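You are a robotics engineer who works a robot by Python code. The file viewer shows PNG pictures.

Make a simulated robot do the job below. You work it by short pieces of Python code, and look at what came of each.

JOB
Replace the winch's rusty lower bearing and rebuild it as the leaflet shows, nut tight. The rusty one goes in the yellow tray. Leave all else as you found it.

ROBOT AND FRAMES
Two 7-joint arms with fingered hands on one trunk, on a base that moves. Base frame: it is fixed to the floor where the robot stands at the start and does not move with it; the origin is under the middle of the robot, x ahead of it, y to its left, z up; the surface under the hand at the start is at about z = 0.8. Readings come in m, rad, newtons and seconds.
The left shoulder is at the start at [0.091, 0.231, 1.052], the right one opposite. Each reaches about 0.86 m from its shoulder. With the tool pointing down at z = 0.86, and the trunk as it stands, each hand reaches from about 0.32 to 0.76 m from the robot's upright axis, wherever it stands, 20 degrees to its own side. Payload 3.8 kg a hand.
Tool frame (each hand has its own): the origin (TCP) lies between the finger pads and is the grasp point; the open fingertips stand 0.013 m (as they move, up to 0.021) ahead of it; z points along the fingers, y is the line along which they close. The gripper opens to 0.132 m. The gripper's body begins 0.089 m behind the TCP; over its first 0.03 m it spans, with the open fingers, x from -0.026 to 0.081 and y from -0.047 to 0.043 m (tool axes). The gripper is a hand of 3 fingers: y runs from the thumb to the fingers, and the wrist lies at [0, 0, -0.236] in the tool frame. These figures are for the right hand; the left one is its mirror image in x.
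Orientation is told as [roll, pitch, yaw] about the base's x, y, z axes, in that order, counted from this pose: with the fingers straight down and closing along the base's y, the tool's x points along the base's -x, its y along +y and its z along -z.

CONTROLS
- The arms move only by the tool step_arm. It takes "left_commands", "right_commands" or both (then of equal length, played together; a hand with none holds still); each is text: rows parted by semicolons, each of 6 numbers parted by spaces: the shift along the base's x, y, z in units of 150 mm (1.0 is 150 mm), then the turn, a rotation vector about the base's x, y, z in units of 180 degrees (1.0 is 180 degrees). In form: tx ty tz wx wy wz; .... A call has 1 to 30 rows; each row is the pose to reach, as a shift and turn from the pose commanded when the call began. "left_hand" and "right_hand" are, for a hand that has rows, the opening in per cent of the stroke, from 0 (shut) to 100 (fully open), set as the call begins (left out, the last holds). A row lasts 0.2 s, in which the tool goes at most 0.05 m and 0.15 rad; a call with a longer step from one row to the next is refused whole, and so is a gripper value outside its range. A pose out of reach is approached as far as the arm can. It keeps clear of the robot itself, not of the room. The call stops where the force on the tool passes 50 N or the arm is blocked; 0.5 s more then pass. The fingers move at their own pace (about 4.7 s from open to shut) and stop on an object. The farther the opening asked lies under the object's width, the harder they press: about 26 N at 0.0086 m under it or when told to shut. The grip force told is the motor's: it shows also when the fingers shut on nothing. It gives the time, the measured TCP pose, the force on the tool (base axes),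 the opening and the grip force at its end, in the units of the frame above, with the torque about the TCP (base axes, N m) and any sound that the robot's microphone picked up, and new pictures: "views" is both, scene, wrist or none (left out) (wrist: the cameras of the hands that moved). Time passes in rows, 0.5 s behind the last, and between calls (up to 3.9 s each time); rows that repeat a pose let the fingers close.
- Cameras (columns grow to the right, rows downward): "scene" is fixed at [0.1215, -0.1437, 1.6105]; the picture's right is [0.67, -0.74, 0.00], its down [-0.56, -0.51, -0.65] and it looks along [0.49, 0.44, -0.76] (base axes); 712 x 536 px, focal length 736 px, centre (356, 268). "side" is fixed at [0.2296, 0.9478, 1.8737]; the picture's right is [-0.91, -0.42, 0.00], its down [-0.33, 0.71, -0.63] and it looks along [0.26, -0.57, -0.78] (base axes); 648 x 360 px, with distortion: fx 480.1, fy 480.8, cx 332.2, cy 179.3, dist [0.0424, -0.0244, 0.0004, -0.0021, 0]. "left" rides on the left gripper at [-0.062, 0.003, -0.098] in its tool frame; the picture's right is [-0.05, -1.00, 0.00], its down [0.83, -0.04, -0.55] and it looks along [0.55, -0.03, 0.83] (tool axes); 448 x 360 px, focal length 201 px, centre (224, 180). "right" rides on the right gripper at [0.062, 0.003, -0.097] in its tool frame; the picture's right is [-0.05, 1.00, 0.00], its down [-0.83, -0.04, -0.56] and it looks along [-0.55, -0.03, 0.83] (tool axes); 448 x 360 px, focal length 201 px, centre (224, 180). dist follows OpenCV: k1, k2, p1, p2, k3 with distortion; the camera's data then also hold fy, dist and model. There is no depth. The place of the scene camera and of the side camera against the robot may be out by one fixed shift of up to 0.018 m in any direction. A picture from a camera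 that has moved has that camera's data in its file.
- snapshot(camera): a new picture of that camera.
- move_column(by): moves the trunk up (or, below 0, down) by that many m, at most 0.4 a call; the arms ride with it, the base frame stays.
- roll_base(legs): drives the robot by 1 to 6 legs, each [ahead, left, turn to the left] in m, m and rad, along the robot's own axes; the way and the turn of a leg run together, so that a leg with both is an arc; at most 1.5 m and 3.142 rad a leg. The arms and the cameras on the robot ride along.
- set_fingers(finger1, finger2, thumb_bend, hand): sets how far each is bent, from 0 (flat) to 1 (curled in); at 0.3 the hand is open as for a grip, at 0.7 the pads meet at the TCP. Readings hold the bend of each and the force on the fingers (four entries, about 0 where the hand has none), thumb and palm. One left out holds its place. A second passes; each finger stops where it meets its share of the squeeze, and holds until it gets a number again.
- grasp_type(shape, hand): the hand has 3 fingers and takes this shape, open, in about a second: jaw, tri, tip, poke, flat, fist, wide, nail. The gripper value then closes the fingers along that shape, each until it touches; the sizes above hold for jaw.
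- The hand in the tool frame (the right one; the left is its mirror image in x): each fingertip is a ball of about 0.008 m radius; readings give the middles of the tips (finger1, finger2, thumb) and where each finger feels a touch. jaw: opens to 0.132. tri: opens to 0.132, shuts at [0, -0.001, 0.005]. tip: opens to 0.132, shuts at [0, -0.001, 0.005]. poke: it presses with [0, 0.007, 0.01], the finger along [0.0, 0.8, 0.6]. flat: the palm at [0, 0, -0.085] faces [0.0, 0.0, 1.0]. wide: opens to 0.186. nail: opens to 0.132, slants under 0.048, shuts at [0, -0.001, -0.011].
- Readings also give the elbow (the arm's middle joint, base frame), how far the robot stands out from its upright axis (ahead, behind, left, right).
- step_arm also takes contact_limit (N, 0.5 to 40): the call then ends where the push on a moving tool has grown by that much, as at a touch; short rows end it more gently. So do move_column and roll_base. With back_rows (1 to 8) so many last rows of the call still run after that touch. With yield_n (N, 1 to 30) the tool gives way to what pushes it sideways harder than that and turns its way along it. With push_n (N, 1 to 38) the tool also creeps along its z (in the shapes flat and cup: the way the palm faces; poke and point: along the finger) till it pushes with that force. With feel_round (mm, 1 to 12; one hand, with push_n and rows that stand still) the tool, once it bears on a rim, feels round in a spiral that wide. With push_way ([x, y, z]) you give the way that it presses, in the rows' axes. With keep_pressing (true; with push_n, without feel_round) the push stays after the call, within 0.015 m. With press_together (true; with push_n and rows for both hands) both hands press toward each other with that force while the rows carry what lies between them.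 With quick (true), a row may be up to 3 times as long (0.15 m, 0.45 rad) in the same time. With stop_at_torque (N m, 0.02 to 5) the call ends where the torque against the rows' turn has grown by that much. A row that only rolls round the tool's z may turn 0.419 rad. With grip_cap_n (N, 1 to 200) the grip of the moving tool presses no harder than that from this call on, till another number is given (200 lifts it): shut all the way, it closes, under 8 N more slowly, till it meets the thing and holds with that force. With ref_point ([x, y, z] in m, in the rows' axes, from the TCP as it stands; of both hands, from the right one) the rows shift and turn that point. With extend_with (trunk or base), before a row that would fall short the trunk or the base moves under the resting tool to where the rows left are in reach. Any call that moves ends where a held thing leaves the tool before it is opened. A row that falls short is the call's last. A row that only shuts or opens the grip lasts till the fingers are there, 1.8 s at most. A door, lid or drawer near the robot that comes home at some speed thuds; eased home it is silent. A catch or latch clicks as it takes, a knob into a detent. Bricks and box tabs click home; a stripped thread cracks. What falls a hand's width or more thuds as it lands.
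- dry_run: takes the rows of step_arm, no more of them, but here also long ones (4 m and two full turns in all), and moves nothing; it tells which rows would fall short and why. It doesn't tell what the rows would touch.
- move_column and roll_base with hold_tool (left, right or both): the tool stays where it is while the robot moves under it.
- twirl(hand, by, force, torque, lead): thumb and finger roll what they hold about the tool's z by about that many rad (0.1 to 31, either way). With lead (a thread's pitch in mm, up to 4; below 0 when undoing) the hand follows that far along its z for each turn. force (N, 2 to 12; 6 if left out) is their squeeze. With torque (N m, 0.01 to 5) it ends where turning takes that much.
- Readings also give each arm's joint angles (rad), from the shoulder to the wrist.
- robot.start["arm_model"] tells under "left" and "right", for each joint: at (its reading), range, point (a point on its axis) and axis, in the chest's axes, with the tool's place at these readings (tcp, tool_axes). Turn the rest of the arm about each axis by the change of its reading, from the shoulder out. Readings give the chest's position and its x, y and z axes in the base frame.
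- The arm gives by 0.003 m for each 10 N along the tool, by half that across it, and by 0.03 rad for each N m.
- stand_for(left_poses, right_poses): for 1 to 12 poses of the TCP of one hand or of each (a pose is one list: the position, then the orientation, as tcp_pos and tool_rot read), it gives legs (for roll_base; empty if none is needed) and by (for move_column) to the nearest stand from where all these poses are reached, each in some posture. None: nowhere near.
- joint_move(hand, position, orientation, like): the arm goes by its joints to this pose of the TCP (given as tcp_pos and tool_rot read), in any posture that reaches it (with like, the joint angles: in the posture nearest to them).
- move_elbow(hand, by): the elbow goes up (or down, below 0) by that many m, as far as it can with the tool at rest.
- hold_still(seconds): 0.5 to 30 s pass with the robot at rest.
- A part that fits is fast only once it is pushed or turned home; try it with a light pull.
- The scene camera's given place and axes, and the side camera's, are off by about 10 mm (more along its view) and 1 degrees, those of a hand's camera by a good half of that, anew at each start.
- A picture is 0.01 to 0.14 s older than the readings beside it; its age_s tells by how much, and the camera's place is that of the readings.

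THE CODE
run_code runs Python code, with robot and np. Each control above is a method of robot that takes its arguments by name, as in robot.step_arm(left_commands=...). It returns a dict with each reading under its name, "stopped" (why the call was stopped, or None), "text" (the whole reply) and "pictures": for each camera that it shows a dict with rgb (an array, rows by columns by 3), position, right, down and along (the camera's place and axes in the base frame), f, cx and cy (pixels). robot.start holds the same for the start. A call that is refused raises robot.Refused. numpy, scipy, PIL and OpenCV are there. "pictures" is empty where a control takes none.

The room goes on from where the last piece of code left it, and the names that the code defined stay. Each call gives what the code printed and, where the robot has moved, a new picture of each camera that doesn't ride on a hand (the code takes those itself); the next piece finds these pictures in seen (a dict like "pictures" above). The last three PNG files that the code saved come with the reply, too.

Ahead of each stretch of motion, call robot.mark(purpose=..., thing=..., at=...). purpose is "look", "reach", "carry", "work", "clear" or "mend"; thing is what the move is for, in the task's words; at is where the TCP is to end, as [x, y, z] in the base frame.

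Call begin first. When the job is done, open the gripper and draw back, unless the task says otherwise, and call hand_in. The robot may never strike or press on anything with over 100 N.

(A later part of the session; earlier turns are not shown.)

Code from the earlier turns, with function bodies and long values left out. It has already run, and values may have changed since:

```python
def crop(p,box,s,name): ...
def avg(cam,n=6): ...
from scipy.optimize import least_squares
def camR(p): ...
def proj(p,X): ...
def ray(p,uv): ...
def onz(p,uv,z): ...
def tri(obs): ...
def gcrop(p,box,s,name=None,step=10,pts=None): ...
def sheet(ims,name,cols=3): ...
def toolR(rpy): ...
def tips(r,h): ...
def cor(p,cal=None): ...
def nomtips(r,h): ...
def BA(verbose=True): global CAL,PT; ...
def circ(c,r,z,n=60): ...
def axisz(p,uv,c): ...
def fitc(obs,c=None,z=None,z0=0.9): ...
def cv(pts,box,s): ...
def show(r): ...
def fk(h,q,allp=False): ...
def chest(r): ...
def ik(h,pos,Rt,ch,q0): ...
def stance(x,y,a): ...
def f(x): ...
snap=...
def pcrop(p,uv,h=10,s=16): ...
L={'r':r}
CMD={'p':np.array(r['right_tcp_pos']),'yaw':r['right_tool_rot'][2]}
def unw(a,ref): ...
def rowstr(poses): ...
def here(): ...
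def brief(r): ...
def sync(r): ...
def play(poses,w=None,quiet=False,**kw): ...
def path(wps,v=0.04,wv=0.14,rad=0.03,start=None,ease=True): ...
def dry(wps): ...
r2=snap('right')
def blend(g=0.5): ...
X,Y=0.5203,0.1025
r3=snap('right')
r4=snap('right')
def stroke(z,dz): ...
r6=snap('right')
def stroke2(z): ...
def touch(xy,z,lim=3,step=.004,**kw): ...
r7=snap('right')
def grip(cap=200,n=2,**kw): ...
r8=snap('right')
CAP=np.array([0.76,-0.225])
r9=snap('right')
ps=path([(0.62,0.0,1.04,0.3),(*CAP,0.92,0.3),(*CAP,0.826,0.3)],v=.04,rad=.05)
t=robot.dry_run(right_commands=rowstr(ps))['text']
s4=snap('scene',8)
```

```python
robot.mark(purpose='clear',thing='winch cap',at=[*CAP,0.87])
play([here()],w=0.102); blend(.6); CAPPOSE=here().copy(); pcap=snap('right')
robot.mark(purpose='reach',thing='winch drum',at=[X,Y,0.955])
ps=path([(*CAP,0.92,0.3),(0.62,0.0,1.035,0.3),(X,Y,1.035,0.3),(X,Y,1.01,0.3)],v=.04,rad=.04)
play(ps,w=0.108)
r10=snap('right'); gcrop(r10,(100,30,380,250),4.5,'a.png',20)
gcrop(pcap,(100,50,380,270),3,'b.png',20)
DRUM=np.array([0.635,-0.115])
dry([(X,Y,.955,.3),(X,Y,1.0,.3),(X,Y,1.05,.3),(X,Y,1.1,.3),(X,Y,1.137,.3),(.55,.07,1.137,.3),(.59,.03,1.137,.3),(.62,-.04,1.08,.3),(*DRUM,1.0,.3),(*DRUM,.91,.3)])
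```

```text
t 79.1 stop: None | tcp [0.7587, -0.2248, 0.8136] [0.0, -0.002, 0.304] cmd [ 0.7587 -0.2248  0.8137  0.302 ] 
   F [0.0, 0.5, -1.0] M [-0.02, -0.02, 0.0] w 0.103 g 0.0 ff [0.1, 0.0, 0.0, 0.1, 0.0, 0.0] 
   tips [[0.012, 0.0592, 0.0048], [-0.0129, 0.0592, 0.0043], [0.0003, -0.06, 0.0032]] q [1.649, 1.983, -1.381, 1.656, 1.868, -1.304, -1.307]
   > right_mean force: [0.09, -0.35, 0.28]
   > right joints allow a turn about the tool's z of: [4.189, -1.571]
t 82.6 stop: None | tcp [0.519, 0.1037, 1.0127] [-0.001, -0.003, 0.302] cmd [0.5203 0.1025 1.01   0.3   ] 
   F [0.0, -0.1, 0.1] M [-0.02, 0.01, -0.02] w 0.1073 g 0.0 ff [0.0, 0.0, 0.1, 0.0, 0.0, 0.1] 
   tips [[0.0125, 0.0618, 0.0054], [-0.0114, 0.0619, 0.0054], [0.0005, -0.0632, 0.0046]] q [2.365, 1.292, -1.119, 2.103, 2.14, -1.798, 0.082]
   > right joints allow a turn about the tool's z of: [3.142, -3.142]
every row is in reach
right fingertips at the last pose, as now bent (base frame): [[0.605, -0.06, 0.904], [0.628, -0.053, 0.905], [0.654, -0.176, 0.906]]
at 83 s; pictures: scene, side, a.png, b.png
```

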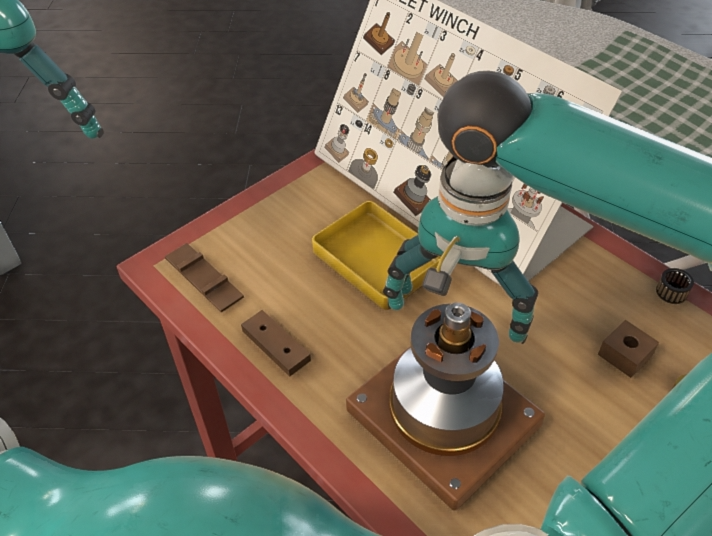

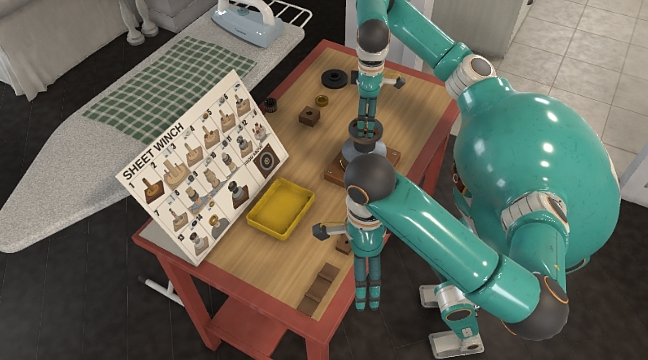

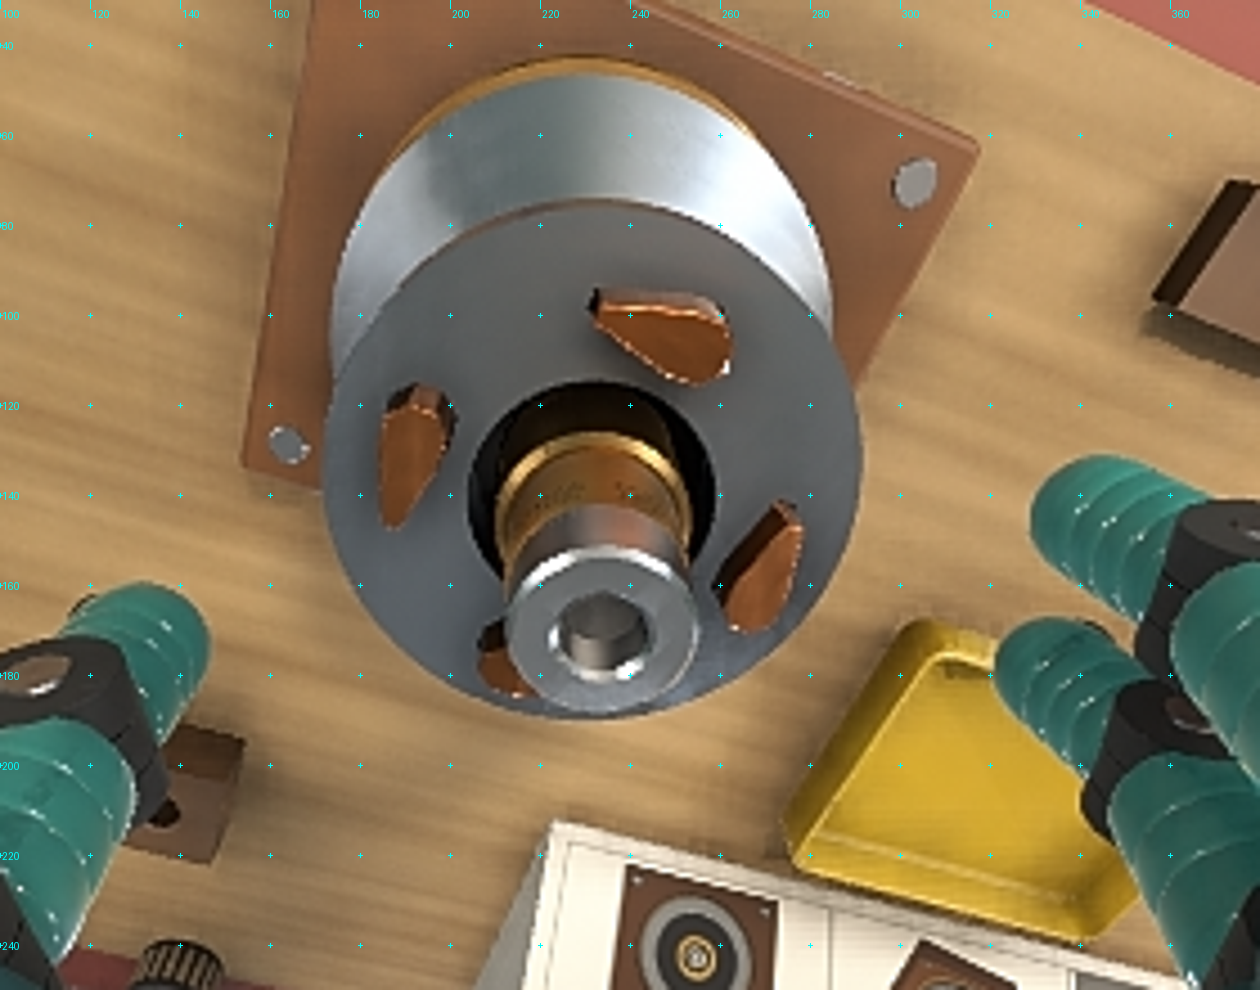

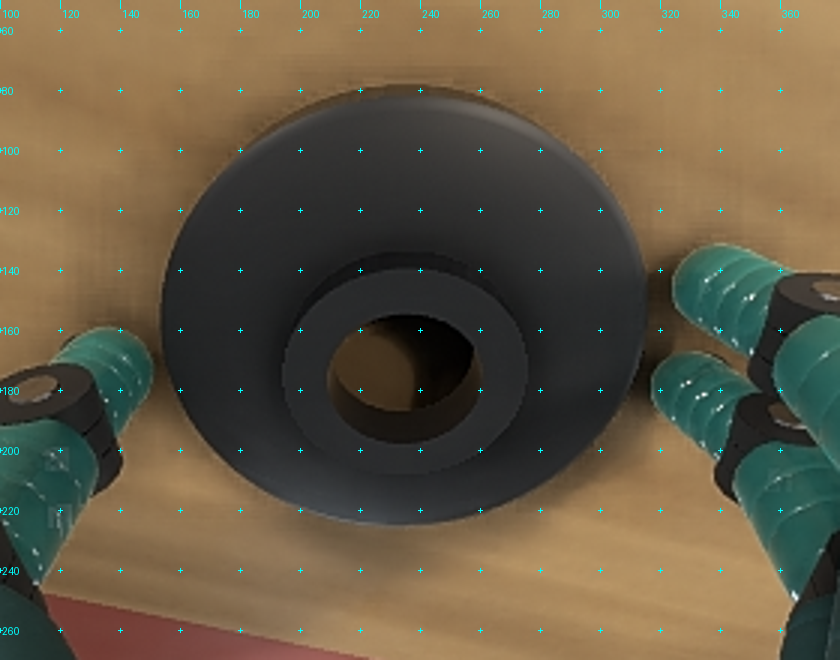

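```python
from scipy.ndimage import map_coordinates, gaussian_filter
def edges(p,c,r,z,dr=0.0025,ang=None,n=90,thr=6):
    q=cor(p); im=p['rgb'].astype(float); out=[]
    az=np.arctan2(*(q['position'][:2]-np.array(c[:2]))[::-1])   # angle 0 faces the camera
    A=np.linspace(-180,180,n,endpoint=False)
    if ang is not None: A=[a for a in A if any(lo<=a<=hi for lo,hi in ang)]
    for a in np.radians(A)+az:
        rs=np.linspace(r-dr,r+dr,41); uv=proj(q,np.stack([c[0]+rs*np.cos(a),c[1]+rs*np.sin(a),z+0*rs],1))
        pr=np.stack([map_coordinates(im[...,k],[uv[:,1]-.5,uv[:,0]-.5],order=1,mode='nearest') for k in range(3)],1)
        sp=np.linalg.norm(uv[1]-uv[0]); g=np.linalg.norm(gaussian_filter(np.gradient(pr,axis=0),(0.5/sp,0),mode='nearest'),axis=1)/sp
        i=np.argmax(g)
        if 1<i<39 and g[i]>thr: out.append(uv[i])
    return np.array(out)
def onzs(q,uv,z):
    d=np.stack([(uv[:,0]-q['cx'])/q['f'],(uv[:,1]-q['cy'])/q['f'],np.ones(len(uv))],1)@camR(q).T
    return q['position']+d*((z-q['position'][2])/d[:,2])[:,None]
def cfit(p,c,r,z,free='r',dr=0.0025,ang=None,thr=6):
    c=np.array(c[:2],float); q=cor(p)
    for d in (dr,dr*.6,min(dr*.5,.0012)):
        uv=edges(p,c,r,z,d,ang,thr=thr)
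        def f(x):
            rr,zz=(x[2],z) if free=='r' else ((r,x[2]) if free=='z' else (r,z))
            return (np.linalg.norm(onzs(q,uv,zz)[:,:2]-x[:2],axis=1)-rr)*1000
        s=least_squares(f,[*c,r if free=='r' else z],loss='cauchy',f_scale=.3,x_scale=.001); c=s.x[:2]
        if free=='r': r=s.x[2]
        elif free=='z': z=s.x[2]
    L['uv']=uv
    return np.array([*c,z,r,np.median(np.abs(s.fun)),len(uv)])
def tcp_of(p):
    # TCP of the reading that goes with a right-hand picture
    return np.array(p['position'])+camR(p)@TC
TC=camR(r2).T@(np.array([0.5188,0.1026,1.0357])-r2['position'])
for n,p in dict(r2=r2,r3=r3,r4=r4,r6=r6,r7=r7,r8=r8).items():
    print(n,tcp_of(p),cfit(p,(X,Y),.0455,.977,'z',ang=[(-180,-60),(60,180)]),cfit(p,(X,Y),.062,.883,'n',ang=[(-60,60)]))
print('drum top',cfit(r10,(X,Y),.045,.965),cfit(s4,(X,Y),.045,.965))
print('bore',cfit(r10,(X,Y),.021,.965,ang=[(-100,100)]),cfit(s4,(X,Y),.021,.965,ang=[(-110,110)]))
print('spindle',cfit(r10,(X,Y),.013,1.009,dr=.0015),cfit(s4,(X,Y),.013,1.009,dr=.0015))
print('skirt',cfit(r10,(X,Y),.062,.883,ang=[(-70,70)]),cfit(s4,(X,Y),.062,.883,ang=[(-110,110)]))
```

```text
r2 [0.5188 0.1026 1.0357] [ 0.5212  0.1027  0.9826  0.0455  0.1145 61.    ] [ 0.5205  0.1023  0.883   0.062   0.1115 26.    ]
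r3 [0.5199 0.1021 1.0004] [ 0.523   0.1031  0.9783  0.0455  0.3189 30.    ] [ 0.5211  0.1017  0.883   0.062   0.0717 31.    ]
r4 [0.5199 0.1029 0.9986] [ 0.5211  0.1039  0.9803  0.0455  0.1265 44.    ] [ 0.5208  0.1031  0.883   0.062   0.1147 29.    ]
r6 [0.5202 0.1023 1.0064] [ 0.5219  0.1023  0.9799  0.0455  0.2    29.    ] [ 0.5216  0.1018  0.883   0.062   0.0769 30.    ]
r7 [0.5211 0.1043 1.0337] [ 0.5171  0.1032  0.983   0.0455  0.1166 59.    ] [ 0.5179  0.1035  0.883   0.062   0.1858 30.    ]
r8 [0.5221 0.1025 0.9759] [ 0.521   0.1016  0.9784  0.0455  0.1299 20.    ] [ 0.5193  0.1028  0.883   0.062   0.1151 30.    ]
drum top [ 0.5192  0.1035  0.965   0.0467  0.1204 79.    ] [ 0.5207  0.1028  0.965   0.0459  0.1103 81.    ]
bore [ 0.5193  0.1036  0.965   0.0216  0.062  51.    ] [ 0.5207  0.1029  0.965   0.0211  0.1128 54.    ]
spindle [ 0.5202  0.1035  1.009   0.013   0.123  48.    ] [ 0.5199  0.1029  1.009   0.0131  0.1754 48.    ]
skirt [ 0.5188  0.1034  0.883   0.0621  0.0974 34.    ] [ 0.5195  0.1022  0.883   0.062   0.1147 54.    ]
at 83 s; pictures: none, as the robot has not moved
```

```python
blend(.4)
X,Y=0.5202,0.1028
play(path([(X,Y,0.956,0.3)],v=.025),w=0.103); 
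grip(200,3)
r11=snap('right'); gcrop(r11,(100,70,380,290),4.5,'a.png',20); gcrop(snap('scene'),(380,260,540,420),6,'b.png',20)
print(tcp_of(r11))
```

```text
t 83.8 stop: None | tcp [0.5182, 0.1004, 0.9553] [0.001, -0.003, 0.302] cmd [0.5202 0.1028 0.956  0.3   ] 
   F [0.1, -0.3, 0.1] M [0.0, 0.0, 0.01] w 0.1006 g 0.2 ff [0.0, 0.0, 0.1, 0.0, 0.0, 0.1] 
   tips [[0.0118, 0.0591, 0.0046], [-0.0116, 0.0589, 0.0046], [0.0001, -0.0604, 0.0047]] q [2.244, 1.314, -1.145, 2.218, 2.032, -1.695, 0.101]
   > right joints allow a turn about the tool's z of: [2.967, -3.142]
t 85.6 stop: None | tcp [0.5177, 0.1008, 0.9536] [-0.003, -0.001, 0.3] cmd [0.5202 0.1028 0.956  0.3   ] 
   F [-1.2, -0.6, 0.3] M [-0.13, -0.03, -0.09] w 0.0782 g 26.1 ff [12.8, 13.5, 0.1, 0.1, 27.1, 0.0] 
   tips [[0.0122, 0.0469, 0.0054], [-0.0126, 0.048, 0.0049], [0.0004, -0.0497, 0.0039]] q [2.244, 1.312, -1.147, 2.22, 2.032, -1.695, 0.106]
   > right_mean force: [-0.46, 0.41, -0.05]
   > right_touch: [[0.0111, 0.044, 0.0005], [-0.0112, 0.0449, 0.0007], [-0.0011, -0.0456, -0.0013]]
   > right joints allow a turn about the tool's z of: [2.967, -3.142]
[0.5199 0.1003 0.9534]
at 86 s; pictures: scene, side, a.png, b.png
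```

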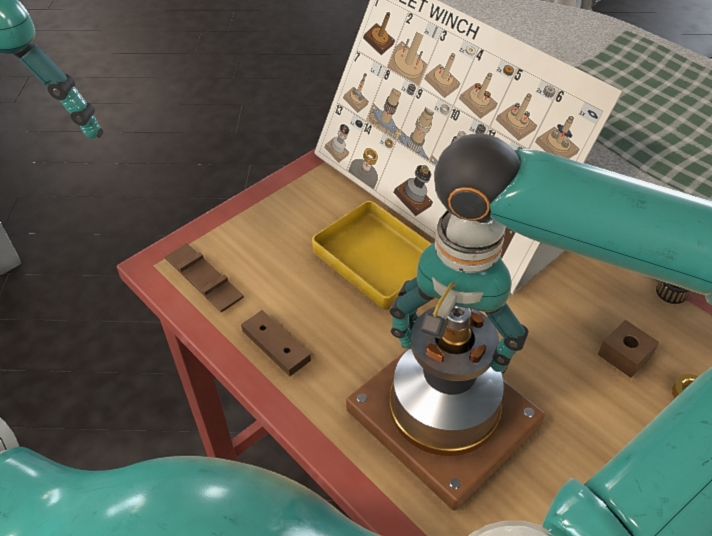

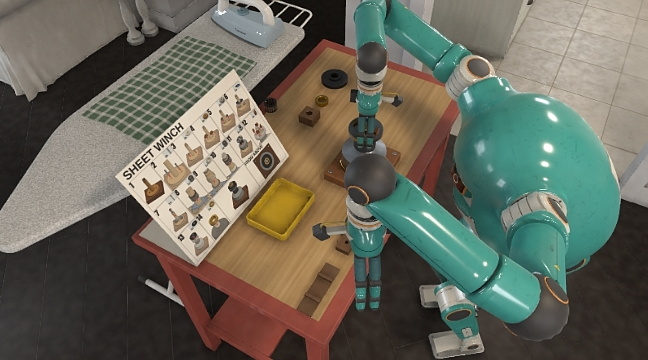

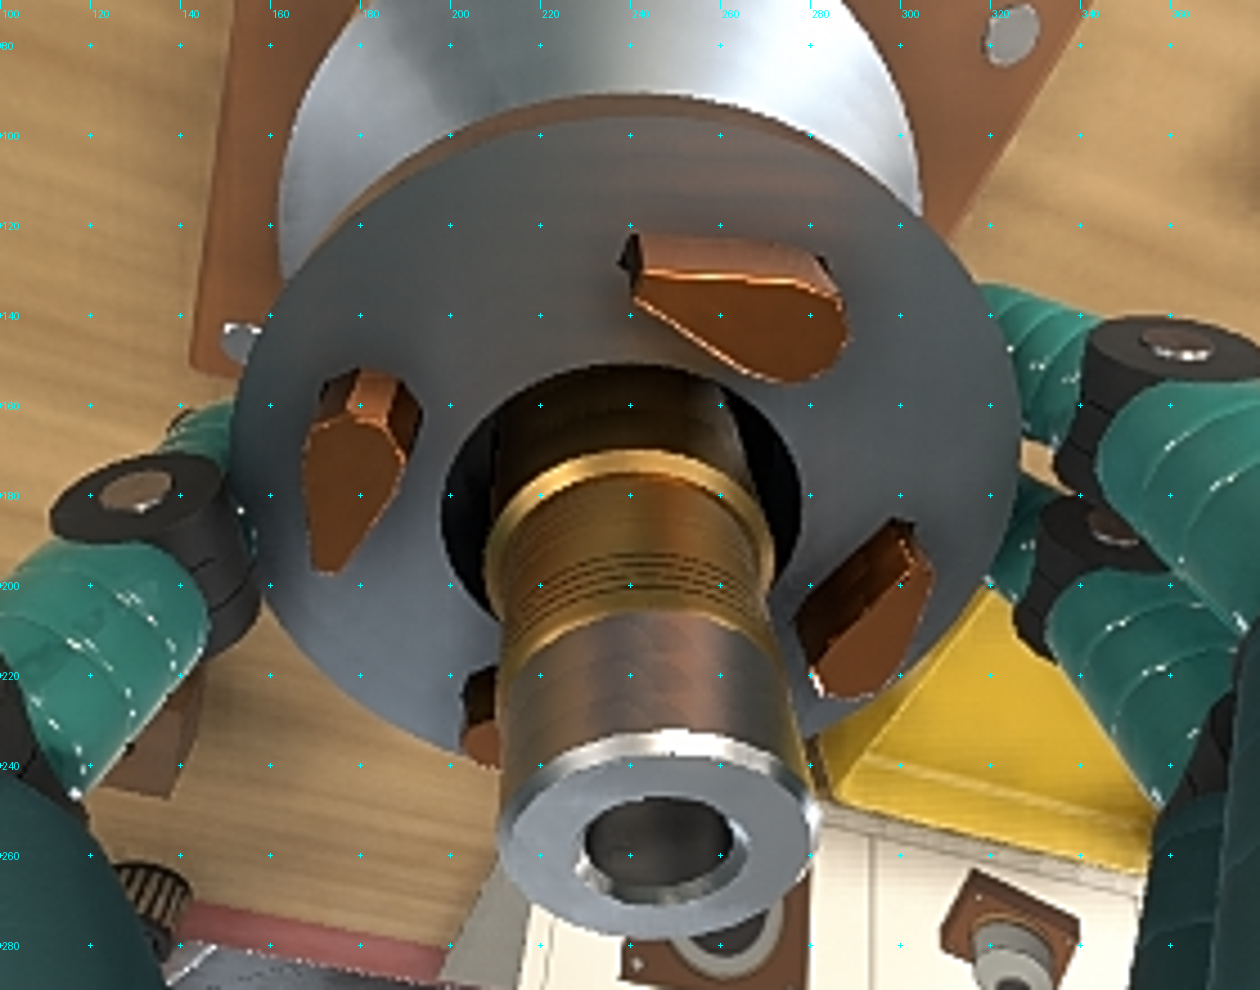

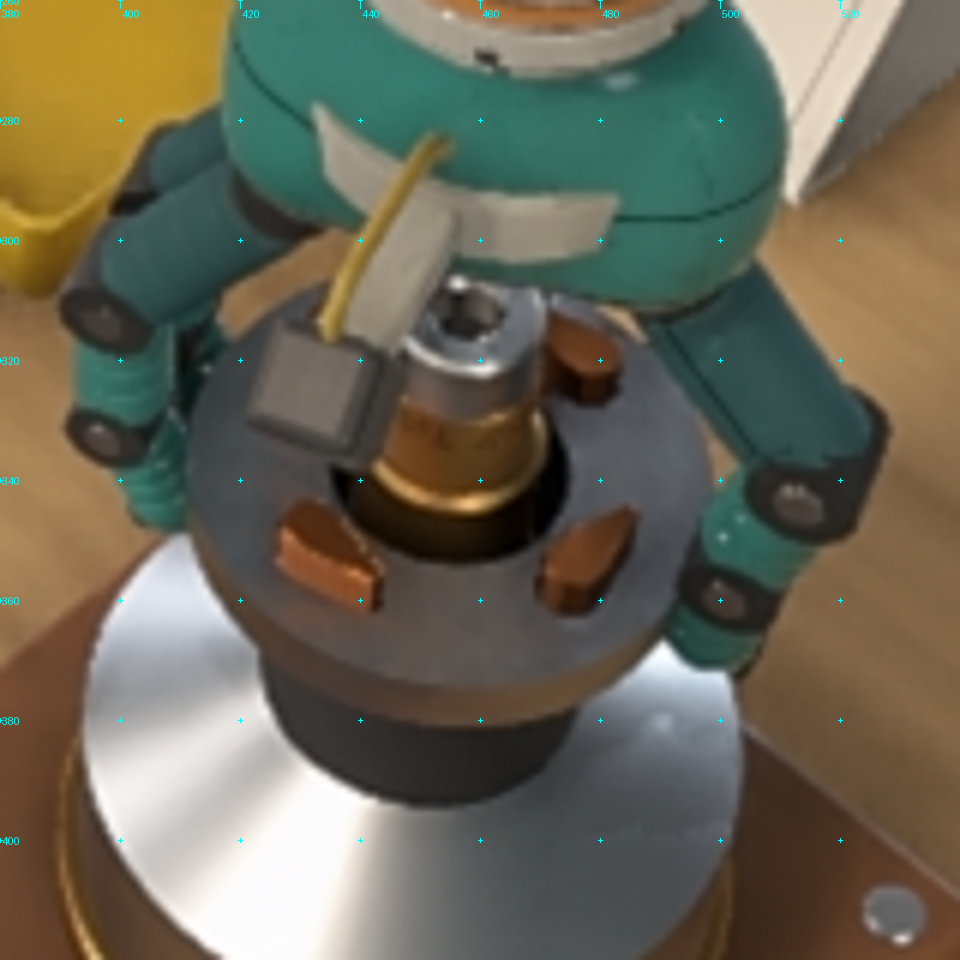

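```python
robot.mark(purpose='carry',thing='winch drum',at=[*DRUM,0.911])
CMD['p']=np.array([0.5185,0.1006,0.9542]); DRUMG=here().copy()
r=play(path([(0.5192,0.1008,1.005,0.3)],v=.005,ease=False),contact_limit=16)
r12=snap('right'); gcrop(r12,(100,70,380,290),4.5,'a.png',20); gcrop(snap('scene'),(370,260,540,460),6,'b.png',20)
print(tcp_of(r12))
```

```text
t 88.2 stop: None | tcp [0.5217, 0.1009, 1.0055] [0.002, 0.0, 0.302] cmd [0.5192 0.1008 1.005  0.3   ] 
   F [-0.1, 1.1, -9.0] M [-0.02, -0.01, 0.0] w 0.0775 g 25.7 ff [13.0, 13.5, 0.0, 0.0, 27.1, 0.0] 
   tips [[0.0123, 0.0463, 0.0043], [-0.0126, 0.048, 0.0049], [0.0004, -0.0497, 0.0039]] q [2.344, 1.306, -1.115, 2.115, 2.129, -1.791, 0.072]
   > right_touch: [[0.0107, 0.0439, -0.0009], [-0.0114, 0.045, 0.0003], [-0.0011, -0.0448, 0.0005]]
   > right joints allow a turn about the tool's z of: [3.142, -3.142]
[0.5227 0.0997 1.0059]
at 88 s; pictures: scene, side, a.png, b.png
```

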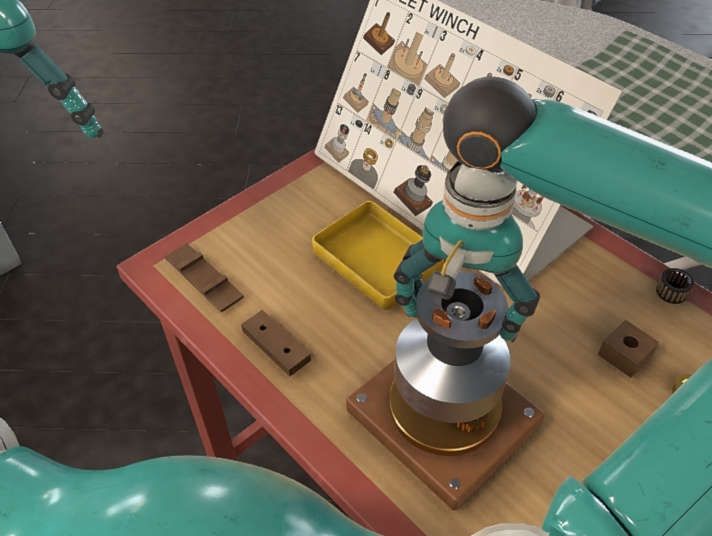

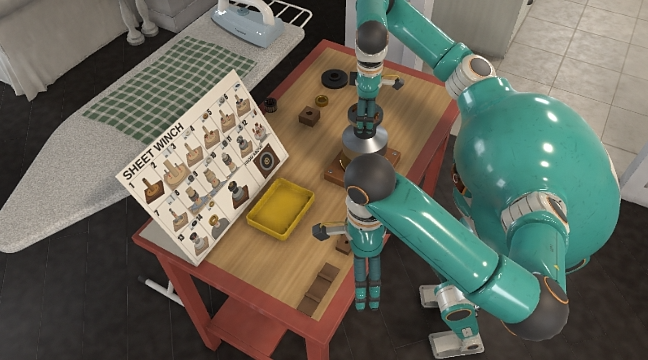

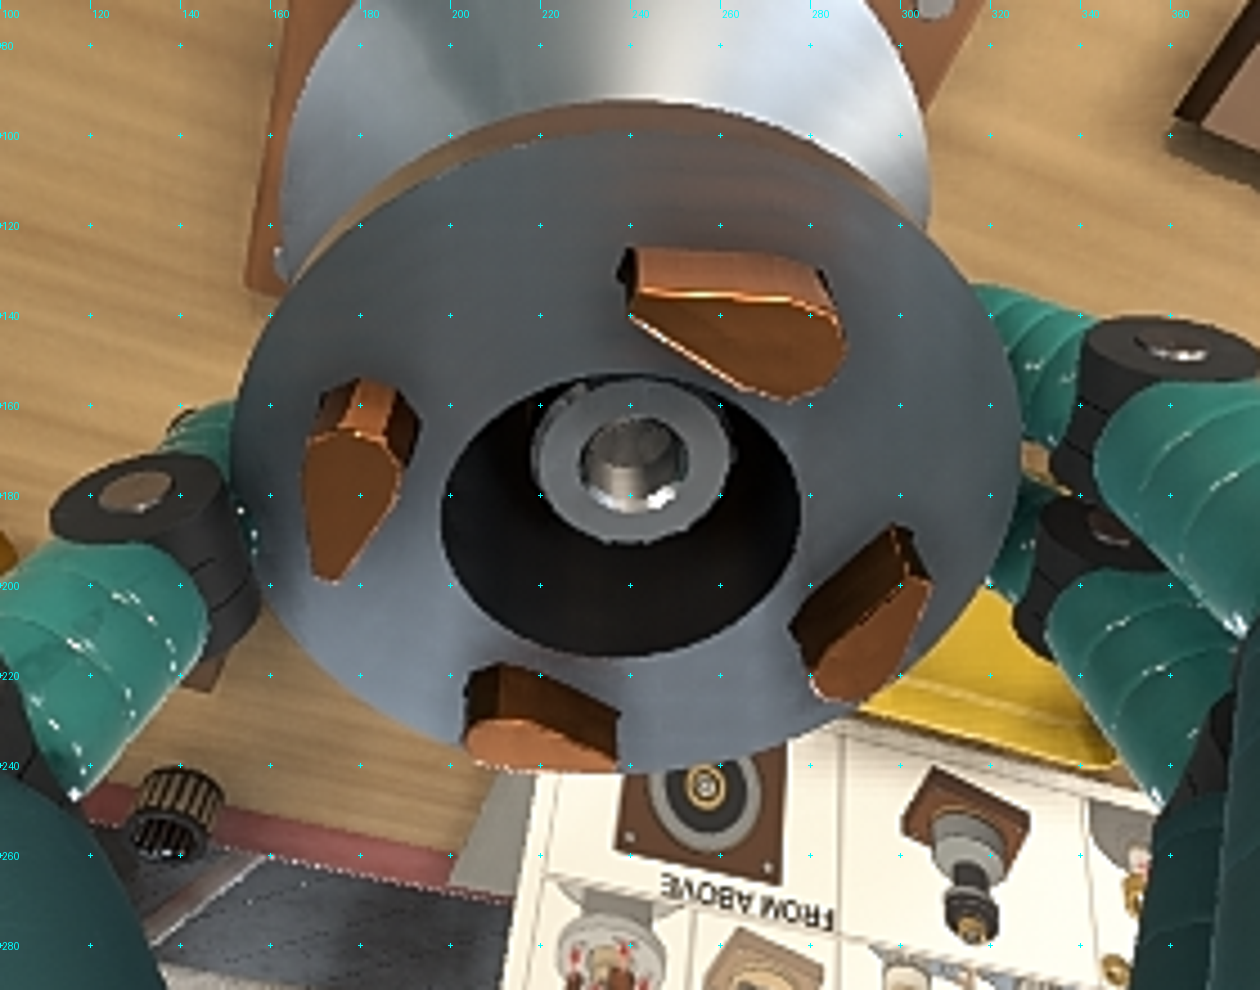

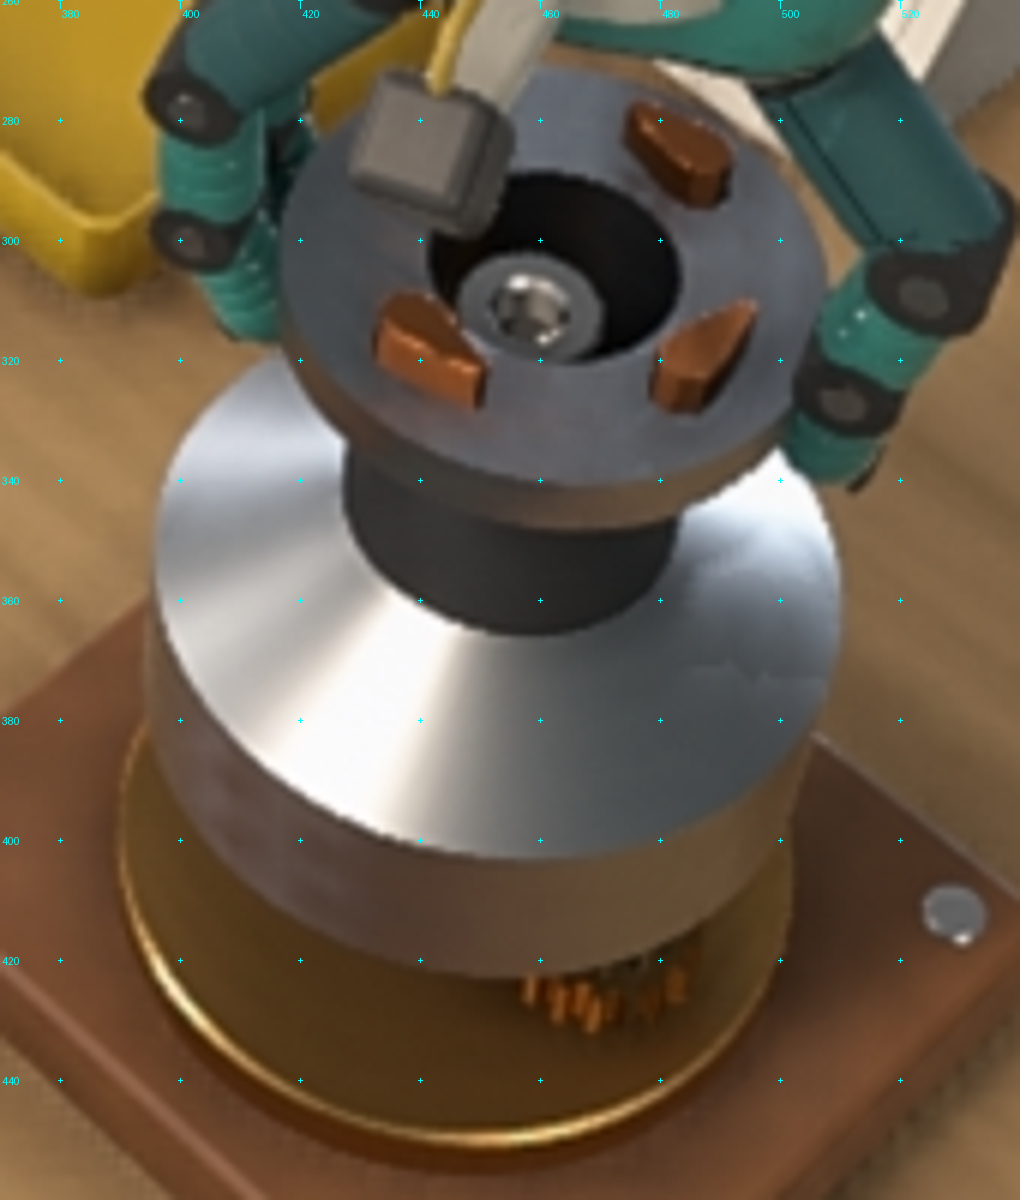

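```python
sync(L['r']); CMD['yaw']=0.3
r=play(path([(0.519,0.1012,1.02,0.3),(0.519,0.1012,1.135,0.3)],v=.005,ease=False,rad=.002),contact_limit=10)
r13=snap('right'); gcrop(r13,(100,70,380,290),4.5,'a.png',20); s5=snap('scene'); gcrop(s5,(370,190,540,460),4.5,'b.png',20)
gcrop(snap('side'),(320,60,420,180),9,'c.png',20)
print(tcp_of(r13), r['chest position'])
```

```text
t 93.9 stop: None | tcp [0.5198, 0.1031, 1.1346] [0.002, 0.0, 0.3] cmd [0.519  0.1012 1.135  0.3   ] 
   F [0.3, -0.6, -8.7] M [-0.05, 0.01, 0.0] w 0.0774 g 25.6 ff [12.8, 13.6, 0.0, 0.0, 27.0, 0.0] 
   tips [[0.0123, 0.0463, 0.0043], [-0.0126, 0.048, 0.0049], [0.0004, -0.0497, 0.0039]] q [2.655, 1.22, -1.176, 1.772, 2.293, -2.012, -0.005]
   > right_touch: [[0.0092, 0.0444, -0.0006], [-0.0111, 0.0449, -0.0007], [-0.0017, -0.0448, 0.0002]]
   > right joints allow a turn about the tool's z of: [3.142, -2.967]
[0.5213 0.1023 1.1346] [0.1558, 0.074, 1.032]
at 94 s; pictures: scene, side, a.png, b.png, c.png
```

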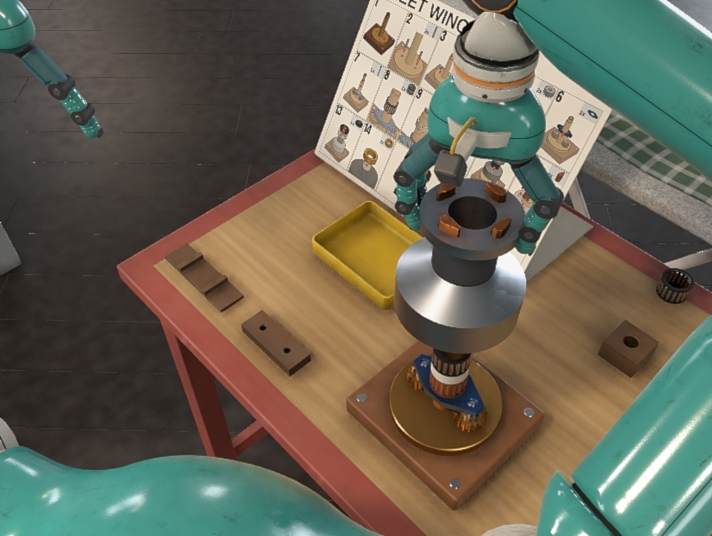

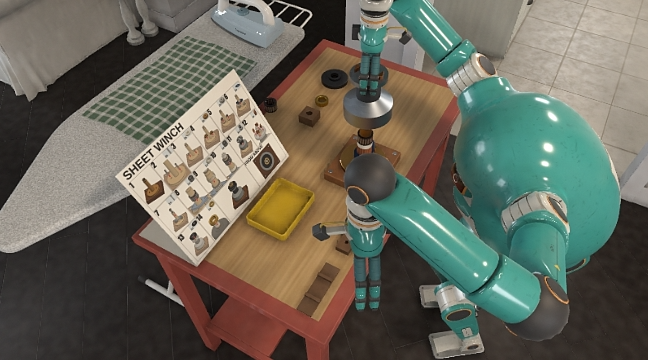

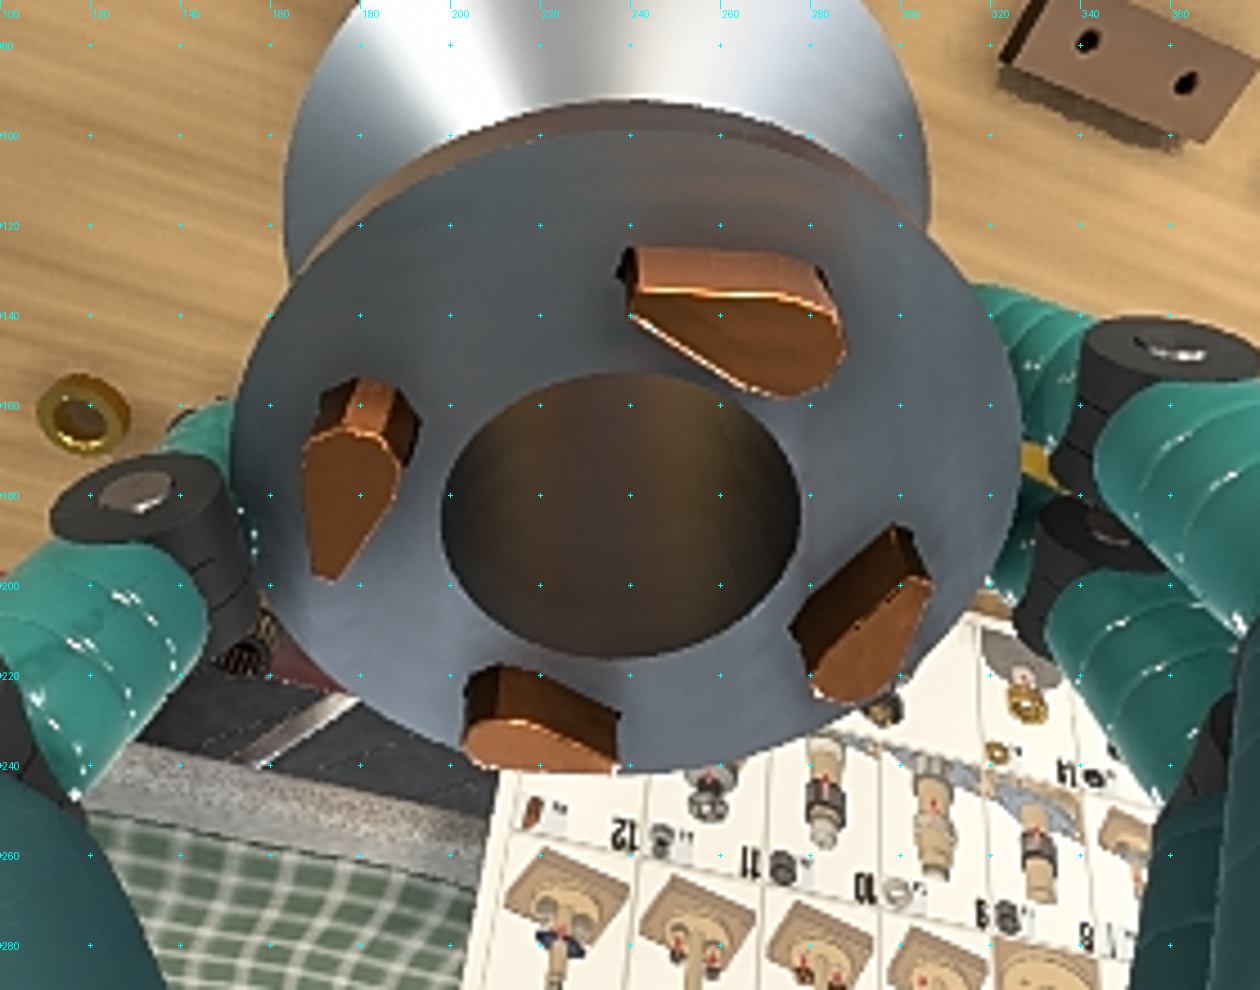

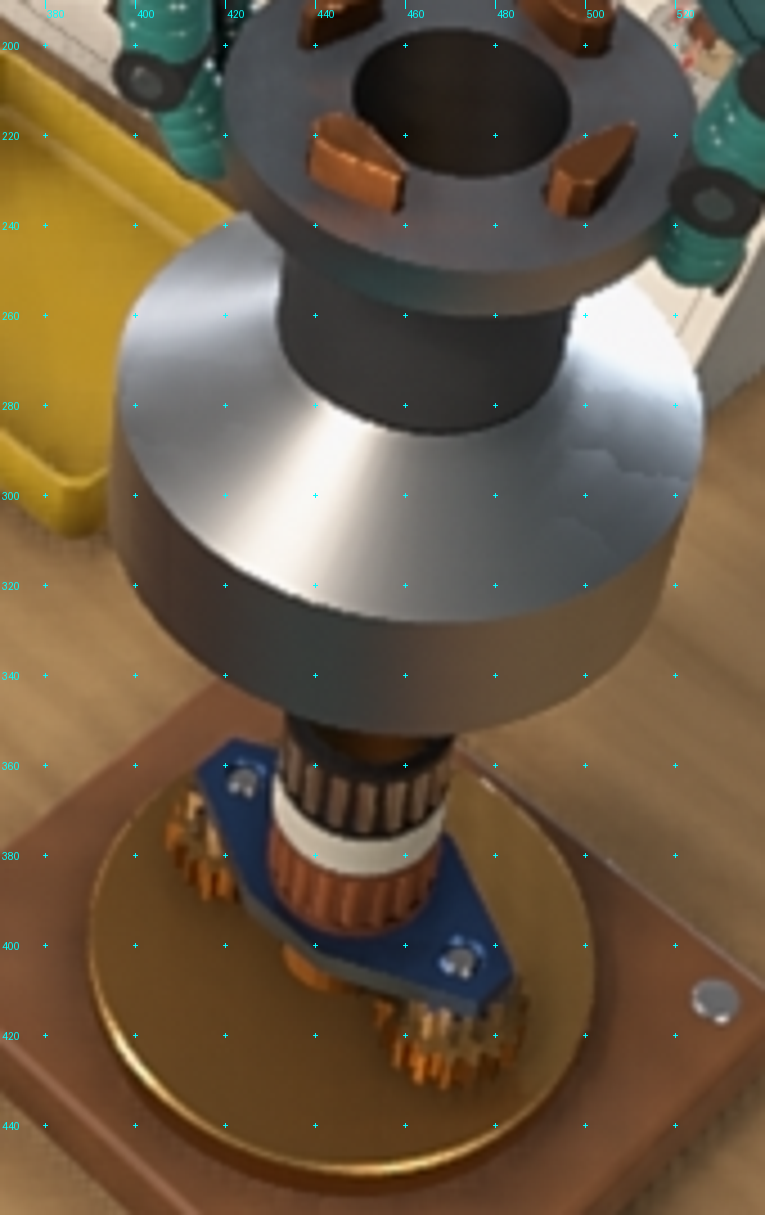

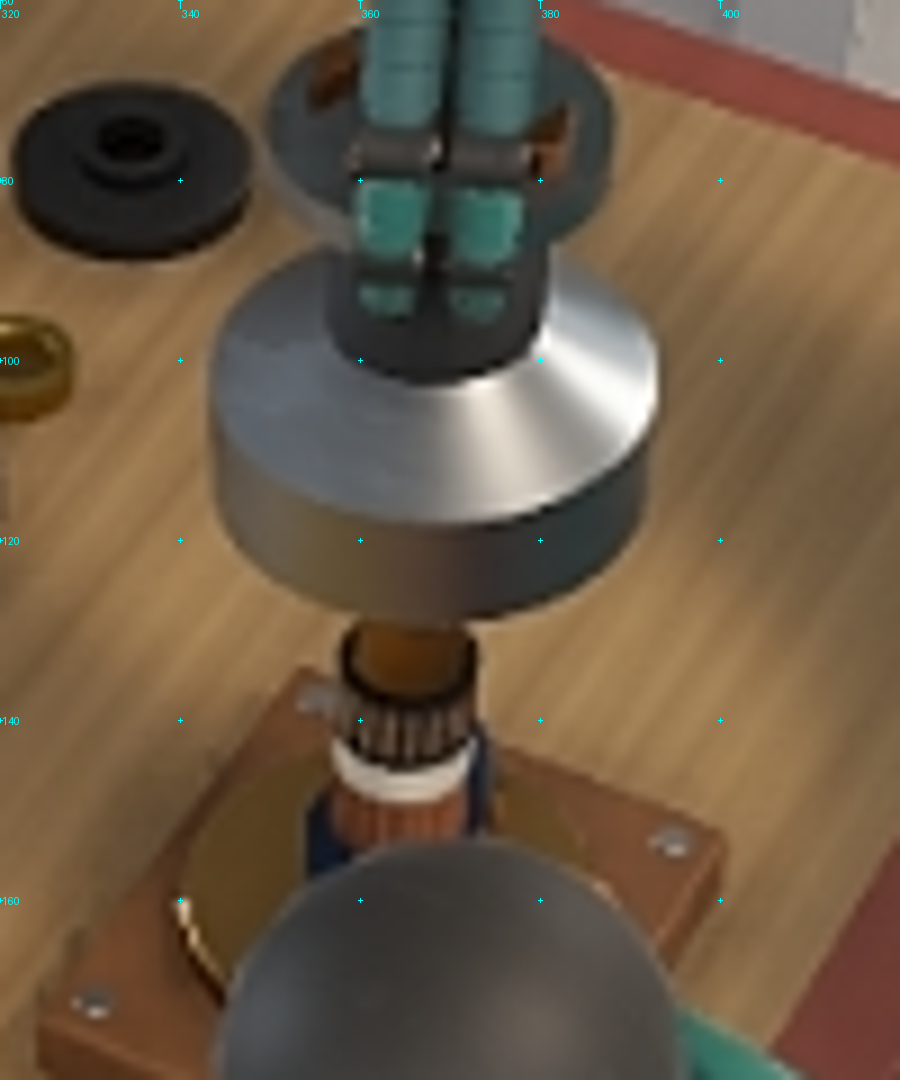

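```python
a=cfit(s5,(X,Y),.062,1.064,'z',ang=[(-120,120)],dr=.004); b=cfit(s5,(X,Y),.062,1.025,'n',ang=[(-70,70)],dr=.004); c=cfit(s5,(X,Y),.0212,1.147,'n',dr=.004); print(a,b,c,sep='\n')
ps=path([(.585,.03,1.137,.3),(.62,-.04,1.085,.3),(*DRUM,1.0,.3),(*DRUM,.925,.3)],v=.025,rad=.02)
t=robot.dry_run(right_commands=rowstr(ps))['text']; print(len(ps),t)
assert 'every row' in t and np.linalg.norm(b[:2]-[X,Y])<.005
r=play(ps)
if not r['stopped']:
    r=touch(DRUM,0.900,lim=7)
s6=snap('scene',8); gcrop(s6,(380,290,520,460),8,'b.png',10)
gcrop(snap('right'),(100,30,380,290),4,'a.png',20)
```

```text
[ 0.5174  0.1033  1.0667  0.062   0.2322 48.    ]
[ 0.5187  0.1049  1.025   0.062   0.1555 34.    ]
[ 0.5213  0.1038  1.147   0.0212  0.1682 76.    ]
17 every row is in reach
right fingertips at the last pose, as now bent (base frame): [[0.61, -0.073, 0.921], [0.632, -0.065, 0.921], [0.65, -0.162, 0.922]]
t 98.3 stop: None | tcp [0.6349, -0.1137, 0.9264] [0.002, 0.0, 0.3] cmd [ 0.635 -0.115  0.925  0.3  ] 
   F [-0.2, 0.1, -8.7] M [-0.03, -0.02, 0.0] w 0.0771 g 26.2 ff [12.6, 13.6, 0.0, 0.1, 27.0, 0.0] 
   tips [[0.0123, 0.0463, 0.0043], [-0.0126, 0.048, 0.0049], [0.0004, -0.0497, 0.0039]] q [2.478, 2.042, -1.676, 2.155, 1.894, -1.696, -0.737]
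   > right_touch: [[0.0096, 0.044, -0.0012], [-0.011, 0.0451, -0.0012], [-0.0008, -0.0452, -0.0003]]
   > right joints allow a turn about the tool's z of: [3.665, -2.269]
t 100.2 stop: stopped in row 7 (right hand): the force on the tool changed by as much as was asked; the commanded pose now lies on the row's line, as far along as the tool got | tcp [0.634, -0.1132, 0.9117] [-0.003, 0.001, 0.302] cmd [ 0.634  -0.1132  0.9117  0.302 ] 
   F [0.6, 0.3, -8.1] M [-0.11, -0.04, -0.02] w 0.0765 g 26.0 ff [13.0, 13.6, 0.1, 0.0, 27.3, 0.0] 
   tips [[0.0123, 0.0463, 0.0043], [-0.0115, 0.0461, 0.0052], [-0.0006, -0.0491, 0.0034]] q [2.44, 2.047, -1.691, 2.176, 1.868, -1.649, -0.737]
   > right_touch: [[0.0104, 0.0444, -0.0017], [-0.011, 0.0458, -0.0019], [-0.001, -0.0439, -0.0017]]
   > right joints allow a turn about the tool's z of: [3.665, -2.269]
   > stopped in row 7 (right hand): the force on the tool changed by as much as was asked; the commanded pose now lies on the row's line, as far along as the tool got
at 100 s; pictures: scene, side, b.png, a.png
```

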